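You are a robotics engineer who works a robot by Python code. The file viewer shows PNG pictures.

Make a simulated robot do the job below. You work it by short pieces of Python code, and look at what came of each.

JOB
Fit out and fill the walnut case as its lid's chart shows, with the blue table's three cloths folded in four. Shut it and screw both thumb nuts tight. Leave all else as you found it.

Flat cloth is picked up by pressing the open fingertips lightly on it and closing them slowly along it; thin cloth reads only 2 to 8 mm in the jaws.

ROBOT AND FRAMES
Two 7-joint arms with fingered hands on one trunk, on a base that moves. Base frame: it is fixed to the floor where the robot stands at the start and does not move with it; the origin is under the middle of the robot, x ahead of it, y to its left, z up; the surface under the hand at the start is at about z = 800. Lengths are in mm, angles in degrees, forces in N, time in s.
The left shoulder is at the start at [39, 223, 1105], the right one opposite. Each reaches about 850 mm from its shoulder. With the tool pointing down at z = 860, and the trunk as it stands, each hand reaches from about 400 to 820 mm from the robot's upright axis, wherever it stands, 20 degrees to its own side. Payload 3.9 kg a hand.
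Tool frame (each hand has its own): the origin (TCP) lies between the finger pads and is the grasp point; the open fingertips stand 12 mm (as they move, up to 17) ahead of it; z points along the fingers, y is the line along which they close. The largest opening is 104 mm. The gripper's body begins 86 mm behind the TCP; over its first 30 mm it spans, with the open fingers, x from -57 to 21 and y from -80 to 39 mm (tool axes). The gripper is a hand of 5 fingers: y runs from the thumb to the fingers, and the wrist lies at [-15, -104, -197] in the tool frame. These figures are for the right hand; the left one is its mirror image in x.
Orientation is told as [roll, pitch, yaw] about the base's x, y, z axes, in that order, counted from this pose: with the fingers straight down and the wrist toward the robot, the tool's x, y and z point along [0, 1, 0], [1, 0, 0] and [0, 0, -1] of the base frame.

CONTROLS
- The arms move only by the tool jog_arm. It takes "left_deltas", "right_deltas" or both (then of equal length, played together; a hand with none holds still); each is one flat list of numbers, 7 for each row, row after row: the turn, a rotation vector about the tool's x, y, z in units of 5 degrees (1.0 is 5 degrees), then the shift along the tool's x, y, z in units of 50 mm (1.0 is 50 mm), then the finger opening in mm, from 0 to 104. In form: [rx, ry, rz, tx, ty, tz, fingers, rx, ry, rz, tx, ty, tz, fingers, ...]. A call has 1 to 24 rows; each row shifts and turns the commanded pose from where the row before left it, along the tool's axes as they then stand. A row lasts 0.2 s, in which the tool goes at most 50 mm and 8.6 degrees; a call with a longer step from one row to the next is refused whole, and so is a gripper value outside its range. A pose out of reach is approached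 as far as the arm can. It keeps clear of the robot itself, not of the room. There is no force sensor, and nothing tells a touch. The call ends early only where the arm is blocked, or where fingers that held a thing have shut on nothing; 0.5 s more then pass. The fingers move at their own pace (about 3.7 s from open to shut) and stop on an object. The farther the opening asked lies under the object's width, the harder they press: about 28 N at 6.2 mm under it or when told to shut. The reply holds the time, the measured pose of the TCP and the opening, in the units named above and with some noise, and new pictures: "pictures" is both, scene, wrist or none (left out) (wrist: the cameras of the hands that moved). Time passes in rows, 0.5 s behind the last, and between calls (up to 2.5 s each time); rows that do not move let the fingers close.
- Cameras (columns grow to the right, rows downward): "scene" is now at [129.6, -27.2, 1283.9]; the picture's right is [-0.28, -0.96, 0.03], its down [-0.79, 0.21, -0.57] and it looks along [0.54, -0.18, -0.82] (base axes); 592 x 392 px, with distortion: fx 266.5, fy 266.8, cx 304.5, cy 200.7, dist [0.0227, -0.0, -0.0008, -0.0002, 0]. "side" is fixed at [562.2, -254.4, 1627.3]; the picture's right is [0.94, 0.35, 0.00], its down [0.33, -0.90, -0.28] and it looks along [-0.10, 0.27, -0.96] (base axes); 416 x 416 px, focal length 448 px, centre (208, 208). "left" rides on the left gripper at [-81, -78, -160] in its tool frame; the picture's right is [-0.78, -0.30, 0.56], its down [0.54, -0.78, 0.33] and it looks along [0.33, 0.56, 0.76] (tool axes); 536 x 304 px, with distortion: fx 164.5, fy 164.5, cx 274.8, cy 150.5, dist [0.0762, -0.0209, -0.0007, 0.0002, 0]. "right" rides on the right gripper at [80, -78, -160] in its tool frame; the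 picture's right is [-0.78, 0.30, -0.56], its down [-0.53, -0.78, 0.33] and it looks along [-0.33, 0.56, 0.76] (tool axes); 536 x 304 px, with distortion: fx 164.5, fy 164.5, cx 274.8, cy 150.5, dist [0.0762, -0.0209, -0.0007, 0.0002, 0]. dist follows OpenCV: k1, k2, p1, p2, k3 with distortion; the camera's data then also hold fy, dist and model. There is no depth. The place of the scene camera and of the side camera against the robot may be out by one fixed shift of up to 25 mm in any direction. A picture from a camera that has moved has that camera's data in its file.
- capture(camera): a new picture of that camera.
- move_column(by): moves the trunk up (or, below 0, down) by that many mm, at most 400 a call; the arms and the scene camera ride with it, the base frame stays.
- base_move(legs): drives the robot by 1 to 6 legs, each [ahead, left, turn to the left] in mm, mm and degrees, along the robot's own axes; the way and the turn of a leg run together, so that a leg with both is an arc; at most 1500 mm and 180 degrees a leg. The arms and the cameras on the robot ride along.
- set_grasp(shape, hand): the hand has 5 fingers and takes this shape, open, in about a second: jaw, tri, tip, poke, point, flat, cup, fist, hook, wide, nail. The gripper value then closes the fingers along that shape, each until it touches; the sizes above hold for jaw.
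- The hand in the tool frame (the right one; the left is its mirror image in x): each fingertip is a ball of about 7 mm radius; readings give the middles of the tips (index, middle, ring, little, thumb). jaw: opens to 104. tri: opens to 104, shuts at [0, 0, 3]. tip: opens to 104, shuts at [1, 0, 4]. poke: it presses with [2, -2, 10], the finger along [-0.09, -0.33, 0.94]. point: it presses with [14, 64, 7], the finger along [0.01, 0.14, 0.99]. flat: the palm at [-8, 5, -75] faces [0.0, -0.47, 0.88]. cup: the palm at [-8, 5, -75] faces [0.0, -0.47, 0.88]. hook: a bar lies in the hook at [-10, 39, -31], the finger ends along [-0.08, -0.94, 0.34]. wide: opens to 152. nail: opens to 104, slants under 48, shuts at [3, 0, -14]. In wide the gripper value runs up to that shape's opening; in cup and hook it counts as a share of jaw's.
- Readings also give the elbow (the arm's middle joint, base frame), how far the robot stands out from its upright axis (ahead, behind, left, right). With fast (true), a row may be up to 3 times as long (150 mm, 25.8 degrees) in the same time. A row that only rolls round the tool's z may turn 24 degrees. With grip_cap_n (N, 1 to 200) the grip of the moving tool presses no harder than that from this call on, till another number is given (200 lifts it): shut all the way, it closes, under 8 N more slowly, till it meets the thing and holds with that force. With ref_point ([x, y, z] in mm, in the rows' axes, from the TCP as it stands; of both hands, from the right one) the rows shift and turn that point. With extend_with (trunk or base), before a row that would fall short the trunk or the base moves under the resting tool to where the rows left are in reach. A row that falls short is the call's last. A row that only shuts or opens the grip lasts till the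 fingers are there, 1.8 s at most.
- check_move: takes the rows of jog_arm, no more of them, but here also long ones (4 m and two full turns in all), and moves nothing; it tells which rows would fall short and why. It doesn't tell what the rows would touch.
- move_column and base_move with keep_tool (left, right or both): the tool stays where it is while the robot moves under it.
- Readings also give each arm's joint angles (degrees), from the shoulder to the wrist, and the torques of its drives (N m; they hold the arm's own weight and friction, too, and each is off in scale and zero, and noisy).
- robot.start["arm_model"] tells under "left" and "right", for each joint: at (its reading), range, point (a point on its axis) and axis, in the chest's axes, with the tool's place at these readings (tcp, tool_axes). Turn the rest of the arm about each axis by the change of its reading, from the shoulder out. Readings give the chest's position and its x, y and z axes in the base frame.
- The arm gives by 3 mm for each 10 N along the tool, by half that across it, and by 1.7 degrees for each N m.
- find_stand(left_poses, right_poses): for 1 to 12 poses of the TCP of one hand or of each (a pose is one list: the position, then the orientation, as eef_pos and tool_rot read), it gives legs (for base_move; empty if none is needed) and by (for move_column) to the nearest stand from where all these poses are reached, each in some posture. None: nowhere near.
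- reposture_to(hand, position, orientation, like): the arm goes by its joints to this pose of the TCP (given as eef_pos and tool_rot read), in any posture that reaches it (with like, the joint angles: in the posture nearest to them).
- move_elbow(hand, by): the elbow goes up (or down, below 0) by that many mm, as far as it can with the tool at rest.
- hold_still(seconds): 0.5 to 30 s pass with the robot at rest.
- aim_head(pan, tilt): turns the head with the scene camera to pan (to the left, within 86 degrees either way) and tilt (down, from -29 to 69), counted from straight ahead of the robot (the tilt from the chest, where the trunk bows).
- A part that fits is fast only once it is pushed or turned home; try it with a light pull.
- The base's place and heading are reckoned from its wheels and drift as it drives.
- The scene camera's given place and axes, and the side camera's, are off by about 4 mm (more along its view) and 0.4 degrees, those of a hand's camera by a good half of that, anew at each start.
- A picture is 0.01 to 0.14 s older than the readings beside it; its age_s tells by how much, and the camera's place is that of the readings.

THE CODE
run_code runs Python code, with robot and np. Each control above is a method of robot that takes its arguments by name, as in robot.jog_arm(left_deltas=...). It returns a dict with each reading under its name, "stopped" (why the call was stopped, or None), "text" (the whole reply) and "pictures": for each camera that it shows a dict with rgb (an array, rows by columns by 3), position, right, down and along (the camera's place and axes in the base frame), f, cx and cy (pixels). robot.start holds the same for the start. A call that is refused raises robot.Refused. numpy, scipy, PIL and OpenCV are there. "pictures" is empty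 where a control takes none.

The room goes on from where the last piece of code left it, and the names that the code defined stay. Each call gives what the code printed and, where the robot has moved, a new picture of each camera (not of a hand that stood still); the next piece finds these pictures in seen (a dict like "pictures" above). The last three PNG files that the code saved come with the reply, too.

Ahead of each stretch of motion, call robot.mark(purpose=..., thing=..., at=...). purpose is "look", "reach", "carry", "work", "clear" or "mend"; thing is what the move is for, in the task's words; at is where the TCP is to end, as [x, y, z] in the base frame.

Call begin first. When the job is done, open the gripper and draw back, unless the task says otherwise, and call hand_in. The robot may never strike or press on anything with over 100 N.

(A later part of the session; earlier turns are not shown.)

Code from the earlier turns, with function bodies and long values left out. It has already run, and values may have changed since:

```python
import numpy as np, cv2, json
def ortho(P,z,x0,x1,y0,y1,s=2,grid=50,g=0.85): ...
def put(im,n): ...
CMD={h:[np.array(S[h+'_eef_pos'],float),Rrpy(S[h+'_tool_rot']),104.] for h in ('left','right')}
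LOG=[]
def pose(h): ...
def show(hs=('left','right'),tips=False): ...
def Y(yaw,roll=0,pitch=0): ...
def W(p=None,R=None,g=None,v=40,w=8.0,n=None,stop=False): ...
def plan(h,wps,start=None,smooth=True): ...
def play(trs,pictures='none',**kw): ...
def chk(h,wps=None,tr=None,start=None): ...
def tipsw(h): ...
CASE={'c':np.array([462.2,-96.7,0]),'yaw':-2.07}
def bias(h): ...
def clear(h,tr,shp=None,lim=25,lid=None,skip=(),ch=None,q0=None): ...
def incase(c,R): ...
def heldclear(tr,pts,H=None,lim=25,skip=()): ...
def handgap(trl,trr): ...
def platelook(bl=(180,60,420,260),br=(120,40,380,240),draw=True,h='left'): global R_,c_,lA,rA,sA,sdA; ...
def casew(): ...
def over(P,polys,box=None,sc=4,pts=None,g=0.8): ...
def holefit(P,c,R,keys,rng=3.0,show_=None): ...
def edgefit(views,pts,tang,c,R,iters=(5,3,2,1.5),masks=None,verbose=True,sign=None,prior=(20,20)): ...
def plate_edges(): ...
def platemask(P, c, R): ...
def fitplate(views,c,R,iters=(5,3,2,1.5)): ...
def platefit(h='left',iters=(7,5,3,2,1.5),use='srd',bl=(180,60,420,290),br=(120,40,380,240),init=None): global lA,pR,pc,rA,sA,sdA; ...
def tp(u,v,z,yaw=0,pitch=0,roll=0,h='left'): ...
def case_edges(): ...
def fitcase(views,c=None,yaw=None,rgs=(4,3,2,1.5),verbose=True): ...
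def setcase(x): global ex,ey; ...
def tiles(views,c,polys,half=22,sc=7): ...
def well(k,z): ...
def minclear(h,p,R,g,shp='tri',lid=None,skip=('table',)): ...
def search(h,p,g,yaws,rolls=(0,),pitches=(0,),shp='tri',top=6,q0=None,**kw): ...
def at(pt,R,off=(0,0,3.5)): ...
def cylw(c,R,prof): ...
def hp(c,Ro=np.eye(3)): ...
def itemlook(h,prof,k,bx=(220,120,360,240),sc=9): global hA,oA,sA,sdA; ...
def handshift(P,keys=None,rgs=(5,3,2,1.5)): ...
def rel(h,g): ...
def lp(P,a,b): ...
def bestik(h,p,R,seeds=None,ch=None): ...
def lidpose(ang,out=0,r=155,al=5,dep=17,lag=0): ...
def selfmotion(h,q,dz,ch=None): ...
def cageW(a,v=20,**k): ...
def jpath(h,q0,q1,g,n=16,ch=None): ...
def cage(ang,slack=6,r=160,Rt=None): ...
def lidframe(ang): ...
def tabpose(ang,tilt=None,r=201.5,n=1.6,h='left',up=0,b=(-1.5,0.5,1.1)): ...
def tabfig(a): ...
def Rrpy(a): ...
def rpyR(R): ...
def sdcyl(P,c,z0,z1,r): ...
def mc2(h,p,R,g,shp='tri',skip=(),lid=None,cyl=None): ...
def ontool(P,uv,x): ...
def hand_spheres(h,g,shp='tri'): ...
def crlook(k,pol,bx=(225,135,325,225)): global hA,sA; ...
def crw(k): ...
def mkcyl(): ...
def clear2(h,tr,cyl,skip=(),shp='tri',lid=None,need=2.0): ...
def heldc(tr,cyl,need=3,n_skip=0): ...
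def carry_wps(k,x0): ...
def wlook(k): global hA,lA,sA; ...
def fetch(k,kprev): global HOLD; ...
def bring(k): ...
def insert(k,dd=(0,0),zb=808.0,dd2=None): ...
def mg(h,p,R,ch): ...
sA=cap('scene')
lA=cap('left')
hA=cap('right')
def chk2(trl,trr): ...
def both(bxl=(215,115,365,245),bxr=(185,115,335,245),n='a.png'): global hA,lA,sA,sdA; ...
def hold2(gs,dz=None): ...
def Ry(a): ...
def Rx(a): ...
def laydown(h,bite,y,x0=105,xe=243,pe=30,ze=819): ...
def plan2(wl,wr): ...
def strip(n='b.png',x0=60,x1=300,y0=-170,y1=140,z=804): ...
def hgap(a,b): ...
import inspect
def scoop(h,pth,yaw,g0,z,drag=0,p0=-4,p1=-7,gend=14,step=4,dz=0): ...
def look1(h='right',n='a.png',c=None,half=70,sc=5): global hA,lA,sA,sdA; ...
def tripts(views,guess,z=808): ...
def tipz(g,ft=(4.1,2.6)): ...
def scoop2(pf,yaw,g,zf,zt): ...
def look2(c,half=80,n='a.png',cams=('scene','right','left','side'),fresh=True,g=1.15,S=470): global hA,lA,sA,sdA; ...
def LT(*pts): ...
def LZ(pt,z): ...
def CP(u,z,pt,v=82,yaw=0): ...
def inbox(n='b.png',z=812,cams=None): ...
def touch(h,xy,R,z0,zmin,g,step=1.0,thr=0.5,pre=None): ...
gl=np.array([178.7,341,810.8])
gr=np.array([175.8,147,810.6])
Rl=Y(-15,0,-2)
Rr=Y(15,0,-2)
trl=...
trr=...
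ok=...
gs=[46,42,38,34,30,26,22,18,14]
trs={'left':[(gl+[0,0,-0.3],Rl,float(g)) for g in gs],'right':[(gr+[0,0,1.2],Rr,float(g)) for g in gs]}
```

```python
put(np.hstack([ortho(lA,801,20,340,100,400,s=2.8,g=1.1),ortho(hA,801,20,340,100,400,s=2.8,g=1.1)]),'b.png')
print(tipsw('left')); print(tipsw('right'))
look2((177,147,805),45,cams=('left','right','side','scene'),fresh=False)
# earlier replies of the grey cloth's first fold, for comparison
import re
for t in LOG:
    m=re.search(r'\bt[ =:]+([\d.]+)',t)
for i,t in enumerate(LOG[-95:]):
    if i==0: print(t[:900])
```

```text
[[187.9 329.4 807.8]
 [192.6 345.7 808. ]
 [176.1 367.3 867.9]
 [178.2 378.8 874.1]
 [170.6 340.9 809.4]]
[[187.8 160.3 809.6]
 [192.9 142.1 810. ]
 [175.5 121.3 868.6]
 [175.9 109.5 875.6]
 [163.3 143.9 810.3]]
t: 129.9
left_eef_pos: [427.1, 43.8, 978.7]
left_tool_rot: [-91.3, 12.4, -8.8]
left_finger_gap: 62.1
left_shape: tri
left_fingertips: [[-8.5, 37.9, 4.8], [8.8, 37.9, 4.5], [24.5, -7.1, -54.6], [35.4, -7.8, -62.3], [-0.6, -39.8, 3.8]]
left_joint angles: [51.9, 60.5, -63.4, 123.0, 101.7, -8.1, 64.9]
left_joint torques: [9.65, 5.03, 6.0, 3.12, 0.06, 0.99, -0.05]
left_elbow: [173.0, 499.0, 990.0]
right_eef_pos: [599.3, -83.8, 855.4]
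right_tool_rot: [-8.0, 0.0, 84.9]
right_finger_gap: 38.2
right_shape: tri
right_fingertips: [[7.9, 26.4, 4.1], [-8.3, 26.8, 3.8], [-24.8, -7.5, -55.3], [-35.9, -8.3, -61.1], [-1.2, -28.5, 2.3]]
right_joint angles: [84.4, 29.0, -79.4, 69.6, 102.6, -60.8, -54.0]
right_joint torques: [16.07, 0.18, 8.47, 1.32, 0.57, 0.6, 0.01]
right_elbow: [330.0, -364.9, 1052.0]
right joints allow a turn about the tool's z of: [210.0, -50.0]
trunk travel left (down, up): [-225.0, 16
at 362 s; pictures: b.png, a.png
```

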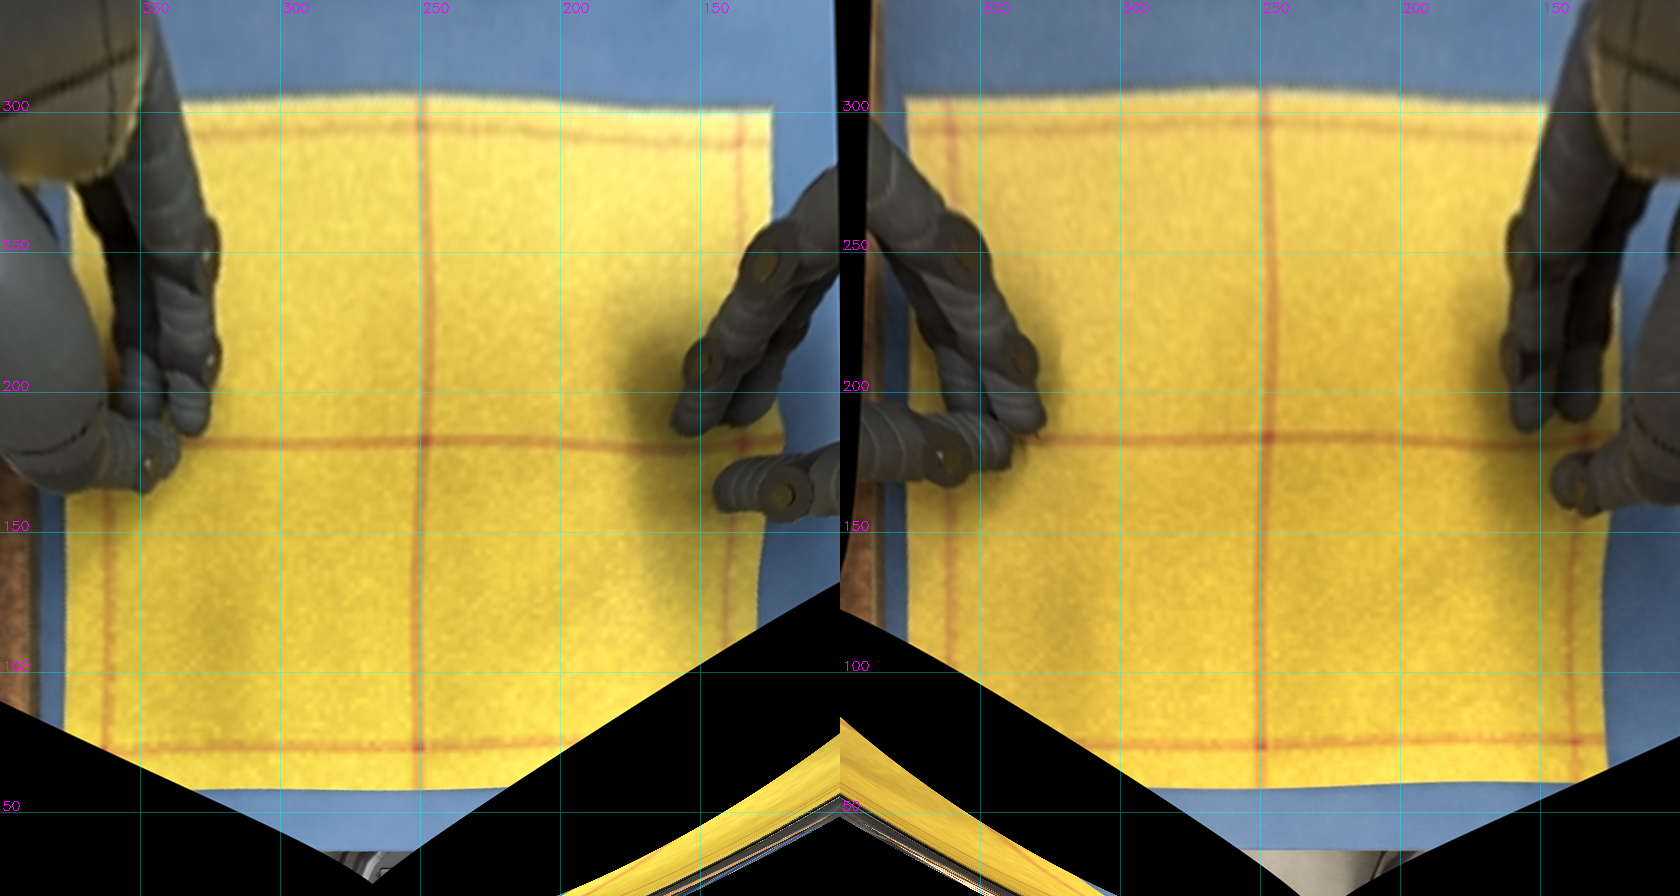

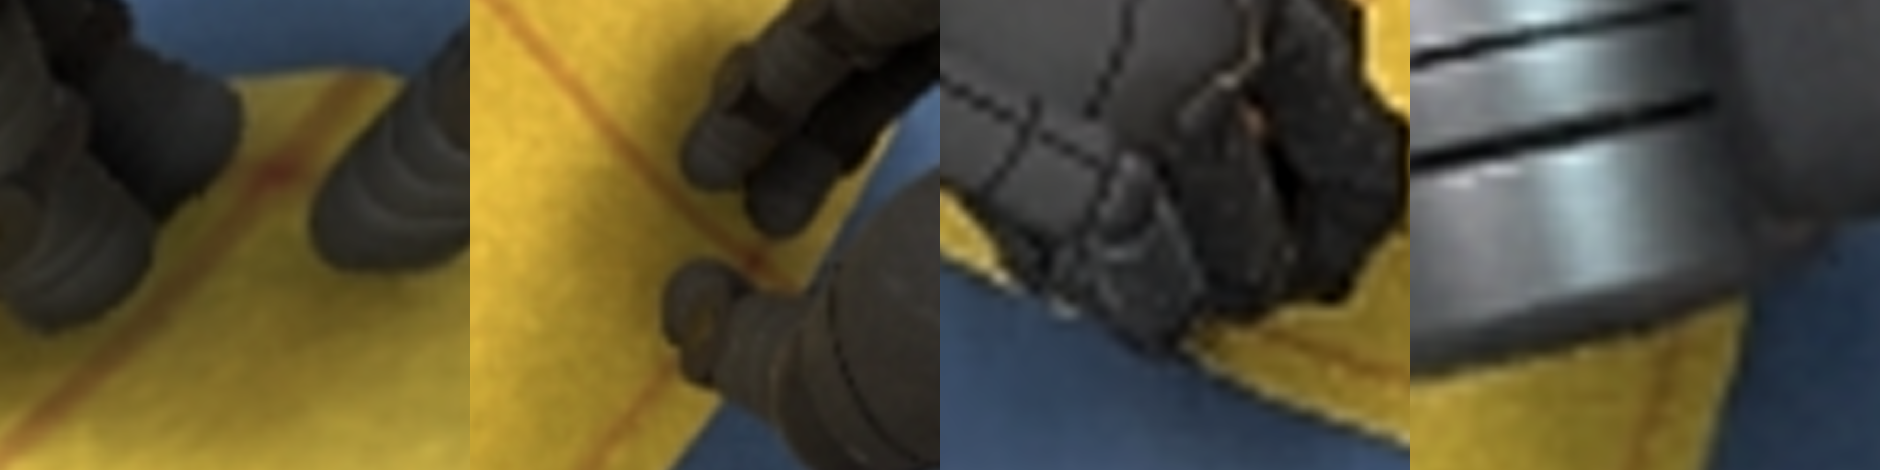

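```python
def parse(t):
    d={}
    for l in t.split('\n'):
        if ': ' in l:
            k,v=l.split(': ',1)
            try: d[k]=eval(v)
            except Exception: d[k]=v
    return d
for t in LOG:
    d=parse(t)
    if 't' in d and 195<d['t']<278 and min(d['left_eef_pos'][2],d['right_eef_pos'][2])<835:
        s='%.1f'%d['t']
        for k in ('left','right'):
            f=d[k+'_fingertips']; s+=' | %s %s p%.1f y%.0f g%.1f  i%s m%s t%s'%(k[0],d[k+'_eef_pos'],d[k+'_tool_rot'][1],d[k+'_tool_rot'][2],d[k+'_finger_gap'],f[0][1:],f[1][1:],f[4][1:])
        print(s)
```

```text
214.8 | l [178.8, 88.2, 814.7] p0.2 y-12 g46.8  i[29.8, 4.2] m[29.8, 3.9] t[-30.8, 2.6] | r [176.5, -120.3, 815.2] p0.2 y12 g46.8  i[30.2, 3.9] m[31.2, 3.5] t[-30.2, 3.2]
216.1 | l [179.1, 88.3, 812.3] p-0.1 y-12 g46.5  i[29.8, 4.2] m[29.8, 3.9] t[-30.8, 2.6] | r [175.9, -120.5, 812.8] p0.0 y12 g46.9  i[30.2, 3.9] m[31.2, 3.5] t[-30.2, 3.2]
219.3 | l [178.6, 88.2, 811.6] p0.0 y-12 g12.9  i[12.9, 4.2] m[12.8, 2.6] t[-12.3, 2.7] | r [176.6, -119.8, 812.1] p-0.2 y12 g13.2  i[8.7, 2.5] m[12.2, 2.6] t[-4.7, -0.4]
221.4 | l [179.9, 87.9, 812.2] p-0.1 y-12 g0.0  i[5.9, 3.3] m[3.9, 4.7] t[-1.0, 2.6] | r [176.5, -120.0, 811.4] p-0.1 y12 g7.0  i[6.1, 2.3] m[9.1, 3.8] t[-1.6, 0.0]
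224.8 | l [176.6, 89.3, 812.6] p-1.6 y-12 g45.0  i[30.2, 4.3] m[30.2, 4.2] t[-31.0, 2.9] | r [176.2, -120.1, 811.4] p-0.1 y12 g6.9  i[6.4, 2.8] m[8.0, 3.7] t[-1.6, 0.0]
228.7 | l [178.4, 89.0, 811.6] p-2.4 y-12 g10.9  i[8.3, 2.5] m[8.6, 2.8] t[-11.4, 1.8] | r [176.0, -120.1, 811.2] p0.0 y12 g6.8  i[6.1, 1.5] m[8.3, 1.5] t[-1.6, 0.0]
229.8 | l [178.2, 89.3, 812.2] p-2.4 y-12 g5.0  i[7.4, 3.8] m[4.3, 2.4] t[-8.8, 1.4] | r [175.9, -120.1, 811.3] p0.0 y12 g6.8  i[6.1, 1.5] m[8.3, 1.5] t[-1.6, 0.0]
234.5 | l [176.0, 89.1, 844.4] p-2.1 y-12 g2.8  i[5.5, 4.2] m[3.6, 1.3] t[-8.1, 2.7] | r [176.3, -87.5, 813.7] p-2.1 y15 g40.1  i[28.6, 3.9] m[28.1, 4.0] t[-28.7, 3.1]
237.6 | l [176.1, 89.1, 844.2] p-2.1 y-12 g2.8  i[5.5, 4.2] m[3.6, 1.3] t[-8.1, 2.7] | r [176.4, -87.7, 813.0] p-2.1 y15 g12.2  i[12.7, 4.8] m[12.6, 3.1] t[-11.4, 4.2]
239.2 | l [176.1, 89.0, 844.2] p-2.1 y-12 g2.8  i[5.5, 4.2] m[3.6, 1.3] t[-8.1, 2.7] | r [176.7, -88.0, 814.4] p-2.2 y15 g0.0  i[4.6, 4.2] m[7.3, 5.1] t[-8.6, 3.9]
246.7 | l [242.7, 85.0, 821.0] p27.3 y-14 g2.8  i[5.5, 4.2] m[3.6, 1.3] t[-8.1, 2.7] | r [225.8, -92.3, 822.8] p26.9 y17 g0.0  i[3.7, 4.8] m[6.4, 5.7] t[-8.5, 3.9]
252.6 | l [189.7, 200.9, 930.1] p-0.2 y-40 g45.4  i[29.2, 4.0] m[29.7, 3.8] t[-30.4, 3.1] | r [187.2, -21.1, 813.4] p-1.5 y90 g75.9  i[45.9, 3.6] m[46.3, 3.5] t[-47.4, 2.4]
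255.8 | l [189.7, 200.9, 929.9] p-0.2 y-40 g45.4  i[29.2, 4.0] m[29.7, 3.8] t[-30.4, 3.1] | r [186.9, -21.3, 813.3] p-1.4 y90 g42.8  i[28.2, 4.3] m[27.7, 3.7] t[-28.0, 2.3]
258.7 | l [189.6, 200.8, 930.1] p-0.2 y-40 g45.4  i[29.2, 4.0] m[29.7, 3.8] t[-30.4, 3.1] | r [186.9, -21.5, 813.1] p-1.5 y90 g78.9  i[45.9, 3.1] m[45.9, 3.3] t[-51.9, 2.4]
260.3 | l [189.3, 200.4, 930.2] p-0.2 y-40 g45.4  i[29.2, 4.0] m[29.7, 3.8] t[-30.4, 3.1] | r [188.0, -19.4, 812.3] p-0.7 y90 g78.1  i[45.9, 3.1] m[46.2, 4.8] t[-49.1, 2.8]
263.1 | l [189.5, 200.8, 930.1] p-0.2 y-40 g45.4  i[29.2, 4.0] m[29.7, 3.8] t[-30.4, 3.1] | r [188.7, -18.5, 812.4] p-0.7 y90 g36.0  i[25.4, 3.2] m[23.2, 3.0] t[-20.8, 1.2]
265.9 | l [189.5, 200.8, 930.3] p-0.3 y-40 g45.4  i[29.2, 4.0] m[29.7, 3.8] t[-30.4, 3.1] | r [188.7, -19.3, 813.0] p-0.6 y90 g77.5  i[41.0, 4.6] m[47.0, 4.2] t[-44.2, 3.5]
268.4 | l [189.6, 200.8, 930.1] p-0.2 y-40 g45.4  i[29.2, 4.0] m[29.7, 3.8] t[-30.4, 3.1] | r [188.5, -19.3, 812.9] p-0.7 y90 g93.6  i[50.5, 5.0] m[54.6, 3.8] t[-52.5, 2.7]
272.0 | l [189.4, 200.9, 930.0] p-0.2 y-40 g45.4  i[29.2, 4.0] m[29.7, 3.8] t[-30.4, 3.1] | r [245.4, -20.0, 813.1] p-1.0 y90 g40.1  i[25.9, 3.8] m[25.1, 3.4] t[-27.6, 3.4]
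275.1 | l [189.5, 201.1, 930.1] p-0.3 y-40 g45.4  i[29.2, 4.0] m[29.7, 3.8] t[-30.4, 3.1] | r [245.6, -18.6, 811.2] p-1.3 y90 g14.1  i[12.0, 1.7] m[10.5, 1.8] t[-3.7, 0.2]
276.5 | l [189.6, 201.0, 930.1] p-0.3 y-40 g45.4  i[29.2, 4.0] m[29.7, 3.8] t[-30.4, 3.1] | r [245.7, -18.6, 811.5] p-1.3 y90 g7.5  i[8.2, 2.8] m[5.6, 1.3] t[-0.1, -0.7]
at 362 s; pictures: none, as the robot has not moved
```

```python
robot.mark(purpose='mend',thing='yellow cloth, gather again',at=[float(x) for x in gr])
Rl=Y(-15,0,-1.3); Rr=Y(15,0,-1.3)
gs=[14,20,26,32,38,44,48,48]
trs={'left':[(np.array([180,341,814.]),Rl,float(g)) for g in gs],'right':[(np.array([178,147,816.]),Rr,float(g)) for g in gs]}
play(trs); show(tips=True); both()
put(np.hstack([ortho(lA,801,20,340,100,400,s=2.8,g=1.1),ortho(hA,801,20,340,100,400,s=2.8,g=1.1)]),'b.png')
```

```text
left t 364.5 [179.4, 340.4, 813.9] [-0.2, -1.4, -15.2] gap 46.8 | cmd [180. 341. 814.] [ -0.   -1.3 -15. ] 48.0 | q [61.6, 83.5, -72.6, 120.2, 58.1, -43.1, 32.9] elbow [-169.0, 545.0, 1079.0]
   tips [[-9.3, 31.1, 4.5], [8.1, 31.2, 4.9], [24.6, -7.1, -55.1], [36.3, -7.4, -62.1], [1.7, -30.8, 3.0]] torques [7.78, 7.37, 6.27, 1.33, -0.23, 0.71, 0.05]
right t 364.5 [178.1, 147.0, 816.2] [-0.2, -1.3, 14.8] gap 47.5 | cmd [178. 147. 816.] [ 0.  -1.3 15. ] 48.0 | q [85.9, -1.4, -97.4, 96.3, 40.7, -81.6, 88.8] elbow [101.0, -197.0, 1047.0]
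   tips [[8.7, 31.2, 4.5], [-8.9, 31.0, 3.4], [-24.8, -5.6, -55.9], [-36.3, -7.9, -63.0], [-0.3, -32.1, 2.6]] torques [13.28, -1.5, 8.53, 1.23, -0.55, -0.02, -0.03]
at 365 s; pictures: scene, right, left, side, a.png, b.png
```

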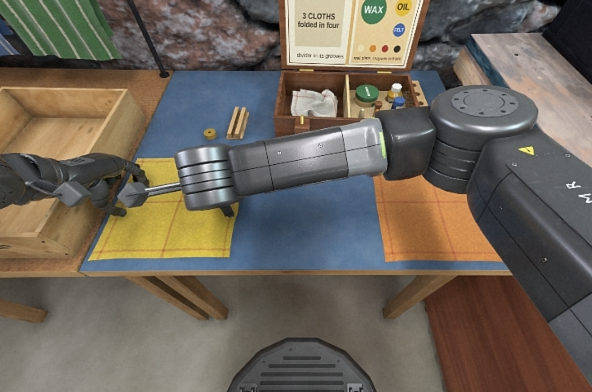

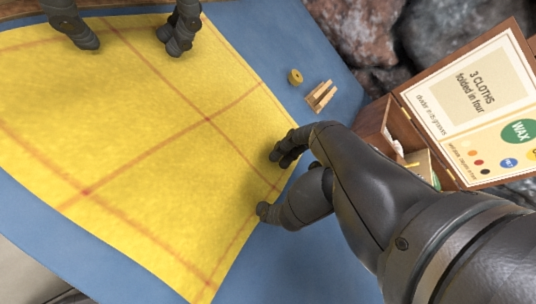

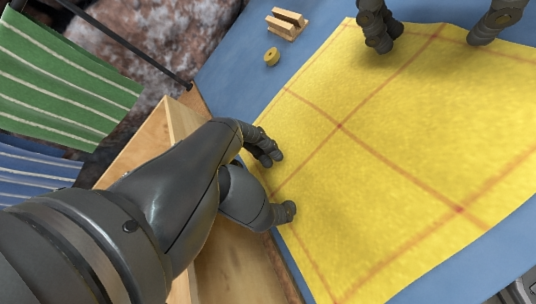

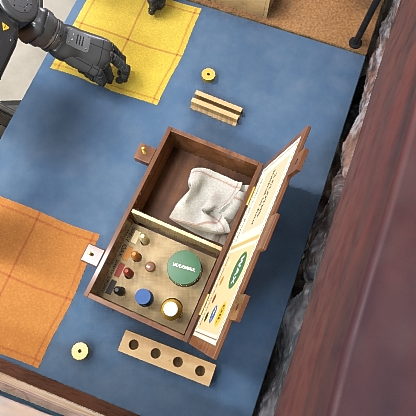

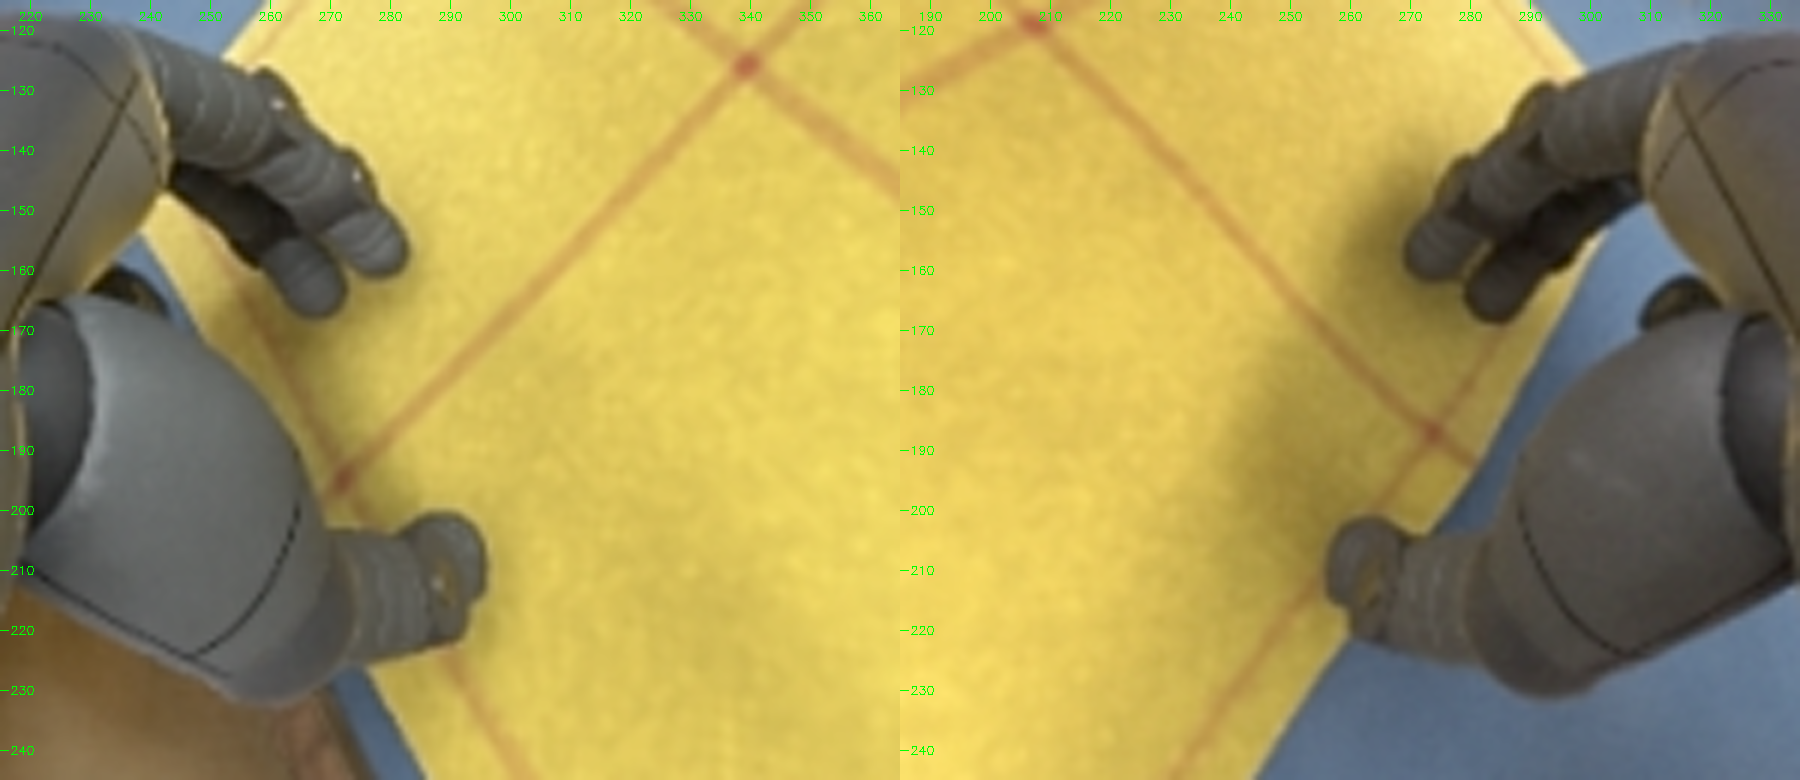

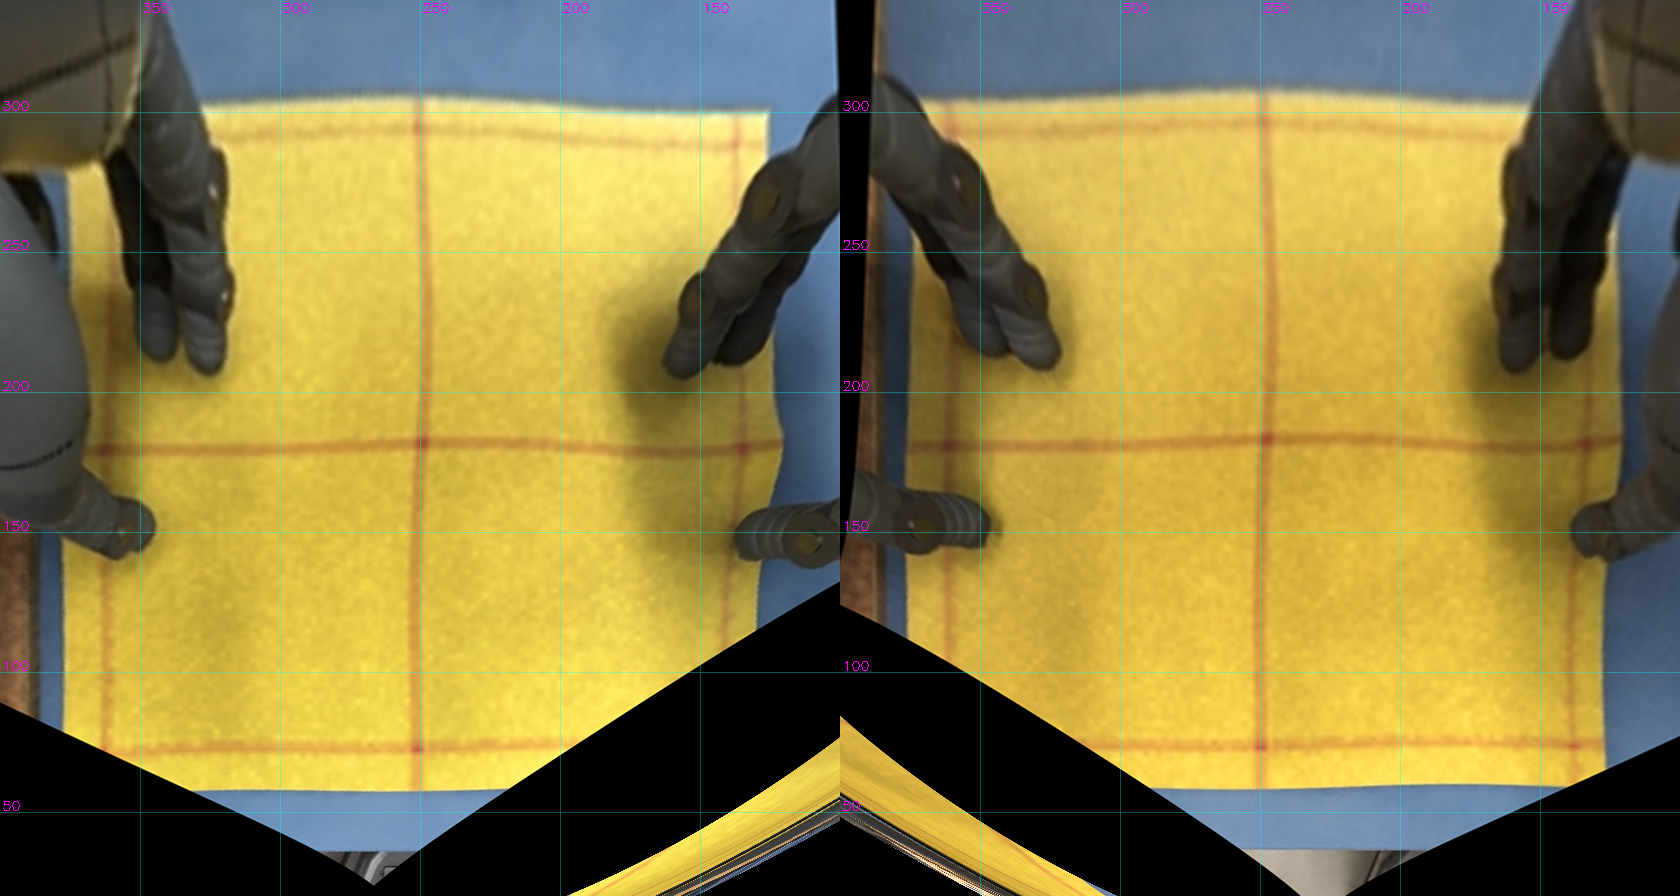

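```python
gl=np.array([180,341,808.8]); gr=np.array([178.5,148,811.0]); Rl=Y(-15,0,-1.2); Rr=Y(15,0,-1.0)
trs={'left':[(gl+[0,0,dz],Rl,g) for dz,g in ((4.5,54.),(3,54.),(1.2,54.),(0,54.),(0,54.))],'right':[(gr+[0,0,dz],Rr,g) for dz,g in ((4.5,54.),(3,54.),(1.2,54.),(0,54.),(0,54.))]}
play(trs,grip_cap_n=14); show(tips=True)
robot.mark(purpose='work',thing='yellow cloth, gather a ridge',at=[float(x) for x in gr])
play(hold2([51,48,45,42,39,36,33,30])); show(tips=True); both()
put(np.hstack([ortho(lA,801,20,340,100,400,s=2.8,g=1.1),ortho(hA,801,20,340,100,400,s=2.8,g=1.1)]),'b.png')
```

```text
left t 365.7 [179.6, 340.4, 811.7] [-0.1, -1.3, -15.1] gap 53.4 | cmd [180.  341.  808.8] [  0.   -1.2 -15. ] 54.0 | q [61.3, 83.2, -72.7, 119.7, 57.9, -43.0, 32.8] elbow [-167.0, 545.0, 1078.0]
   tips [[-7.7, 35.2, 3.8], [8.3, 35.1, 3.4], [24.6, -7.1, -55.1], [36.3, -7.4, -62.1], [0.1, -34.6, 2.6]] torques [6.13, 7.24, 4.49, 0.5, -0.22, 0.15, -0.07]
right t 365.7 [178.3, 147.6, 813.0] [-0.1, -0.8, 14.8] gap 53.2 | cmd [178.5 148.  811. ] [ 0. -1. 15.] 54.0 | q [85.4, -1.6, -97.3, 95.4, 40.9, -81.2, 88.3] elbow [101.0, -196.0, 1045.0]
   tips [[8.7, 33.8, 3.6], [-7.9, 34.2, 4.2], [-24.8, -5.6, -55.9], [-36.3, -7.9, -63.0], [0.5, -33.4, 2.9]] torques [11.78, -1.24, 7.55, 1.08, -0.15, 0.11, -0.09]
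STOPPED: stopped in row 2 (right hand): the held thing left the tool; the commanded pose is now the measured one
t: 367.2
left_eef_pos: [179.6, 341.0, 811.9]
left_tool_rot: [-0.2, -0.8, -15.0]
left_finger_gap: 48.1
left_shape: tri
left_fingertips: [[-8.4, 31.1, 4.8], [8.1, 31.7, 4.3], [24.6, -7.1, -55.1], [36.3, -7.4, -62.1], [0.0, -32.3, 3.0]]
left_joint angles: [61.5, 83.1, -72.5, 119.7, 58.6, -43.7, 32.5]
left_joint torques: [6.93, 7.67, 6.13, 1.48, -0.44, 0.83, 0.04]
left_elbow: [-167.0, 545.0, 1078.0]
right_eef_pos: [179.7, 148.0, 813.1]
right_tool_rot: [-0.1, -0.7, 14.8]
right_finger_gap: 52.0
right_shape: tri
right_fingertips: [[8.2, 30.9, 4.0], [-7.5, 31.4, 3.7], [-24.9, -7.3, -54.6], [-36.4, -7.
left t 367.2 [179.6, 341.0, 811.9] [-0.2, -0.8, -15.0] gap 48.1 | cmd [179.6 341.  811.9] [ -0.2  -0.8 -15. ] 30 | q [61.5, 83.1, -72.5, 119.7, 58.6, -43.7, 32.5] elbow [-167.0, 545.0, 1078.0]
   tips [[-8.4, 31.1, 4.8], [8.1, 31.7, 4.3], [24.6, -7.1, -55.1], [36.3, -7.4, -62.1], [0.0, -32.3, 3.0]] torques [6.93, 7.67, 6.13, 1.48, -0.44, 0.83, 0.04]
right t 367.2 [179.7, 148.0, 813.1] [-0.1, -0.7, 14.8] gap 52.0 | cmd [179.7 148.  813.1] [-0.1 -0.7 14.8] 30 | q [85.5, -1.5, -97.2, 95.3, 41.1, -81.2, 88.1] elbow [101.0, -196.0, 1045.0]
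   tips [[8.2, 30.9, 4.0], [-7.5, 31.4, 3.7], [-24.9, -7.3, -54.6], [-36.4, -7.6, -62.1], [0.1, -37.2, 2.9]] torques [13.1, -0.87, 7.82, 1.69, -0.45, -0.03, -0.02]
at 367 s; pictures: scene, right, side, a.png, b.png
```

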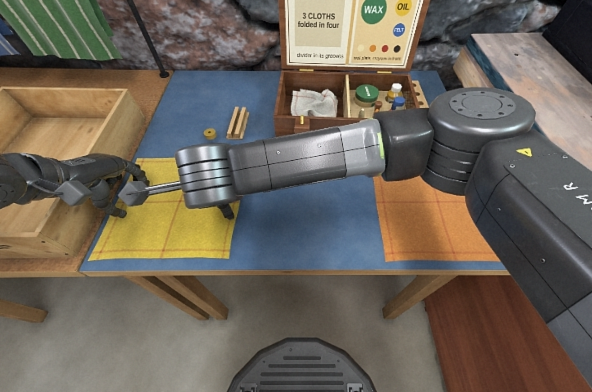

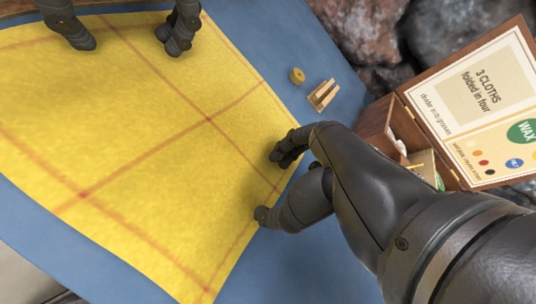

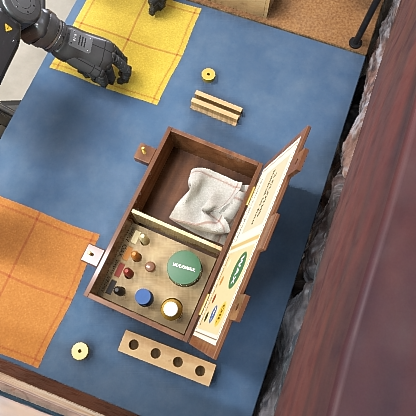

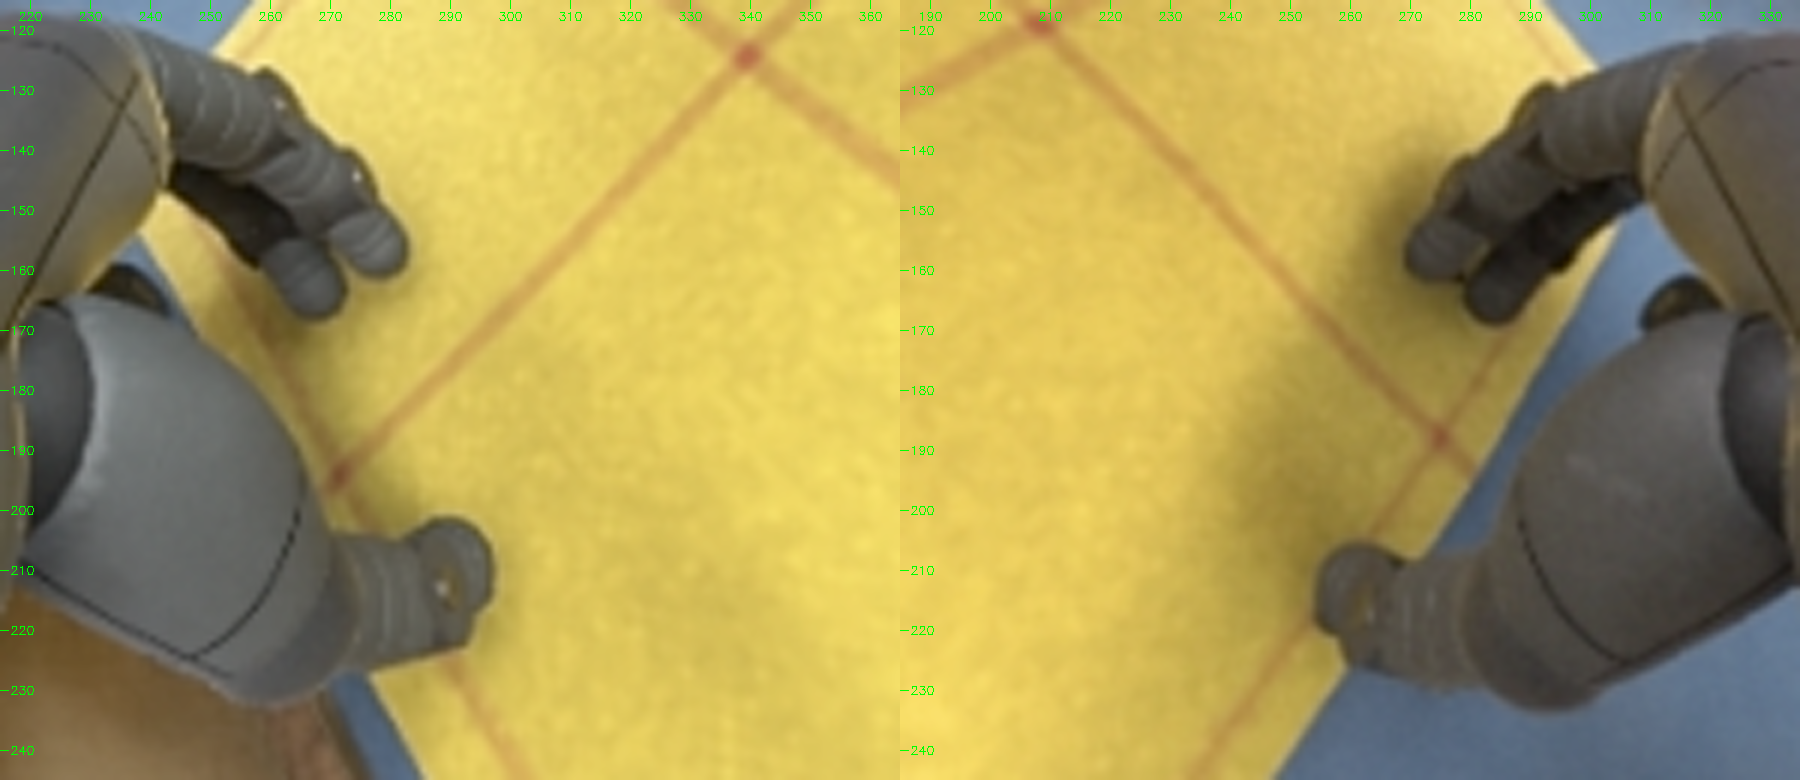

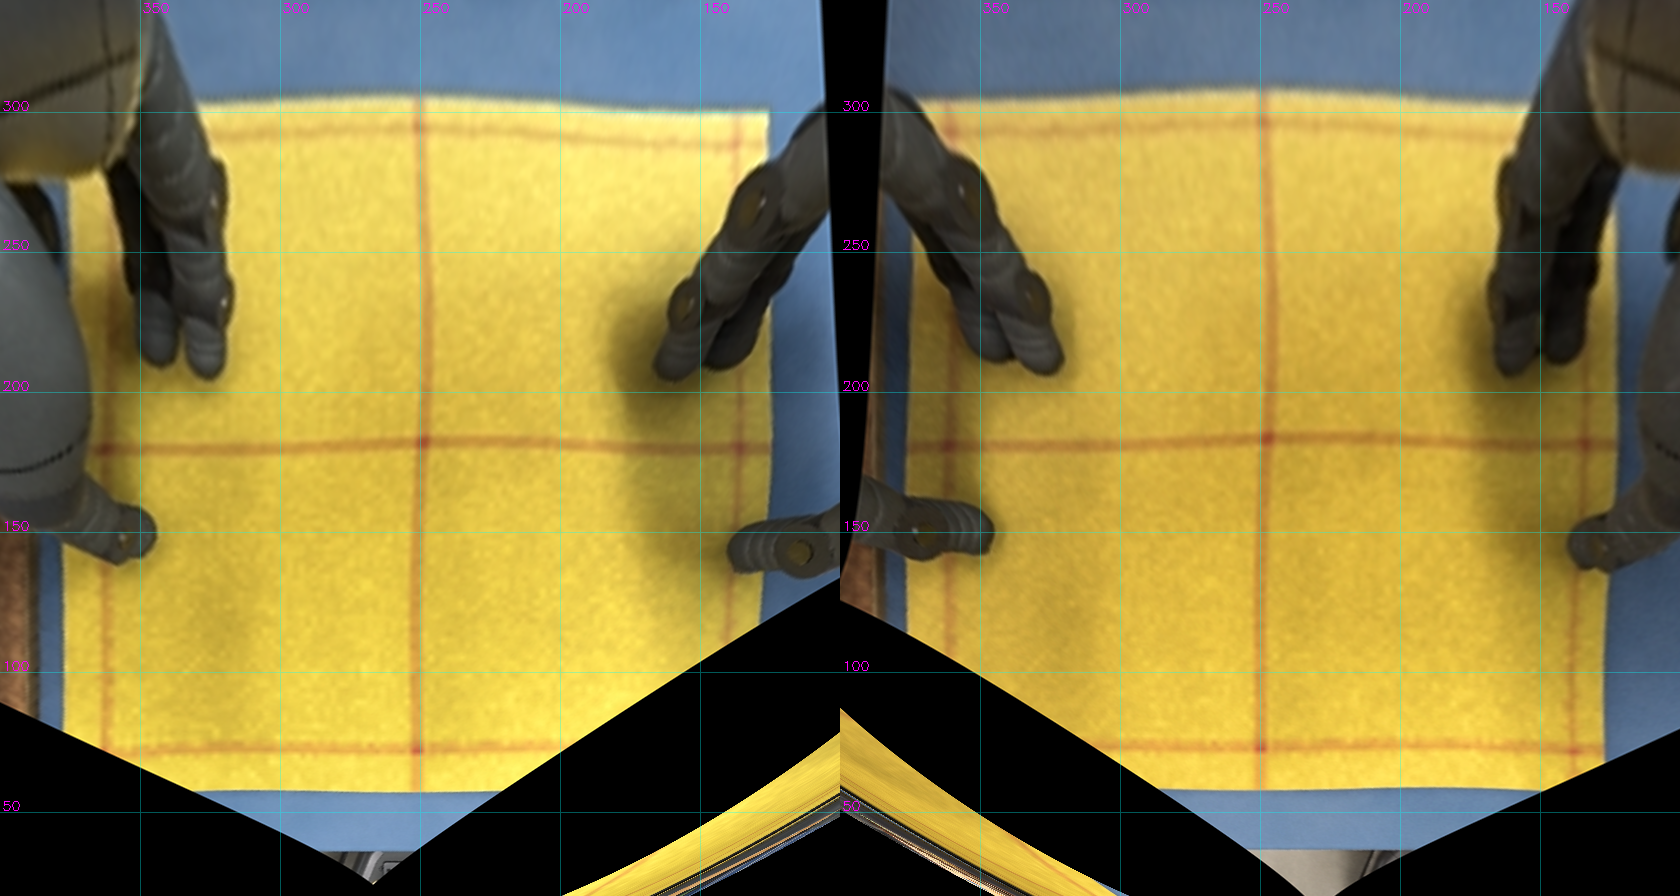

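```python
gl=np.array([180,341,809.0]); gr=np.array([179,148,810.2]); Rl=Y(-15,0,-0.3); Rr=Y(15,0,0.0)
def gather(T_,gs,**kw):
    """hold the pressed poses while the gap runs through gs; goes on after a false stop"""
    gs=list(gs)
    for _ in range(4):
        r=play({k:[(p_,R_,float(g)) for g in gs] for k,(p_,R_) in T_.items()},**kw)
        if not r['stopped']: break
        m=re.search(r'row (\d+)',r['stopped']); gs=gs[max(0,int(m.group(1))-1):]
        if 'held thing' not in r['stopped']: break
    return r
TT={'left':(gl,Rl),'right':(gr,Rr)}
gather(TT,[48,48,45,42,39,36,33,30]); show(tips=True); print(tipsw('left')[[0,1,4]],tipsw('right')[[0,1,4]]); both()
put(np.hstack([ortho(lA,801,20,340,100,400,s=2.8,g=1.1),ortho(hA,801,20,340,100,400,s=2.8,g=1.1)]),'b.png')
```

```text
STOPPED: stopped in row 5 (left hand): the held thing left the tool; the commanded pose is now the measured one
t: 371.3
left_eef_pos: [182.1, 340.0, 812.0]
left_tool_rot: [0.1, -0.9, -15.1]
left_finger_gap: 42.2
left_shape: tri
left_fingertips: [[-9.2, 29.0, 4.1], [9.7, 27.3, 4.3], [24.6, -7.1, -55.1], [36.3, -8.2, -61.1], [0.1, -30.9, 2.8]]
left_joint angles: [61.6, 82.7, -72.4, 119.6, 58.0, -44.1, 32.8]
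left_joint torques: [6.8, 7.44, 4.99, 1.89, -0.03, 0.1, -0.04]
left_elbow: [-165.0, 545.0, 1076.0]
right_eef_pos: [180.1, 148.0, 813.3]
right_tool_rot: [0.0, -0.1, 14.8]
right_finger_gap: 41.2
right_shape: tri
right_fingertips: [[8.4, 26.9, 3.7], [-8.4, 27.2, 3.7], [-24.9, -7.3, -54.6], [-36.6, -7.6, 
left t 373.4 [179.9, 340.7, 811.4] [-0.1, -0.5, -15.1] gap 31.2 | cmd [180. 341. 809.] [ -0.   -0.3 -15. ] 30.0 | q [61.5, 82.8, -72.4, 119.4, 58.8, -44.2, 32.2] elbow [-165.0, 545.0, 1077.0]
   tips [[-8.7, 24.1, 3.4], [8.7, 21.6, 2.9], [24.6, -7.1, -55.1], [36.0, -7.8, -62.1], [0.7, -23.4, 2.9]] torques [5.36, 6.66, 3.99, 0.51, -0.01, -0.28, -0.13]
right t 373.4 [179.0, 148.8, 810.9] [0.1, -0.4, 14.8] gap 22.8 | cmd [179.  148.  810.2] [ 0.  0. 15.] 30.0 | q [85.1, -1.7, -97.1, 94.9, 41.1, -80.9, 87.9] elbow [100.0, -195.0, 1043.0]
   tips [[8.1, 16.1, 1.7], [-9.2, 15.9, 2.0], [-23.5, -7.4, -61.3], [-35.8, -7.4, -65.8], [1.5, -7.3, 0.2]] torques [11.47, -0.71, 6.13, 1.61, 0.08, -0.29, -0.08]
[[200.9 326.  808.2]
 [203.  343.5 808.7]
 [157.5 347.5 808.3]] [[192.5 160.7 809.3]
 [196.7 144.  809. ]
 [171.6 148.4 810.7]]
at 374 s; pictures: scene, right, left, side, a.png, b.png
```

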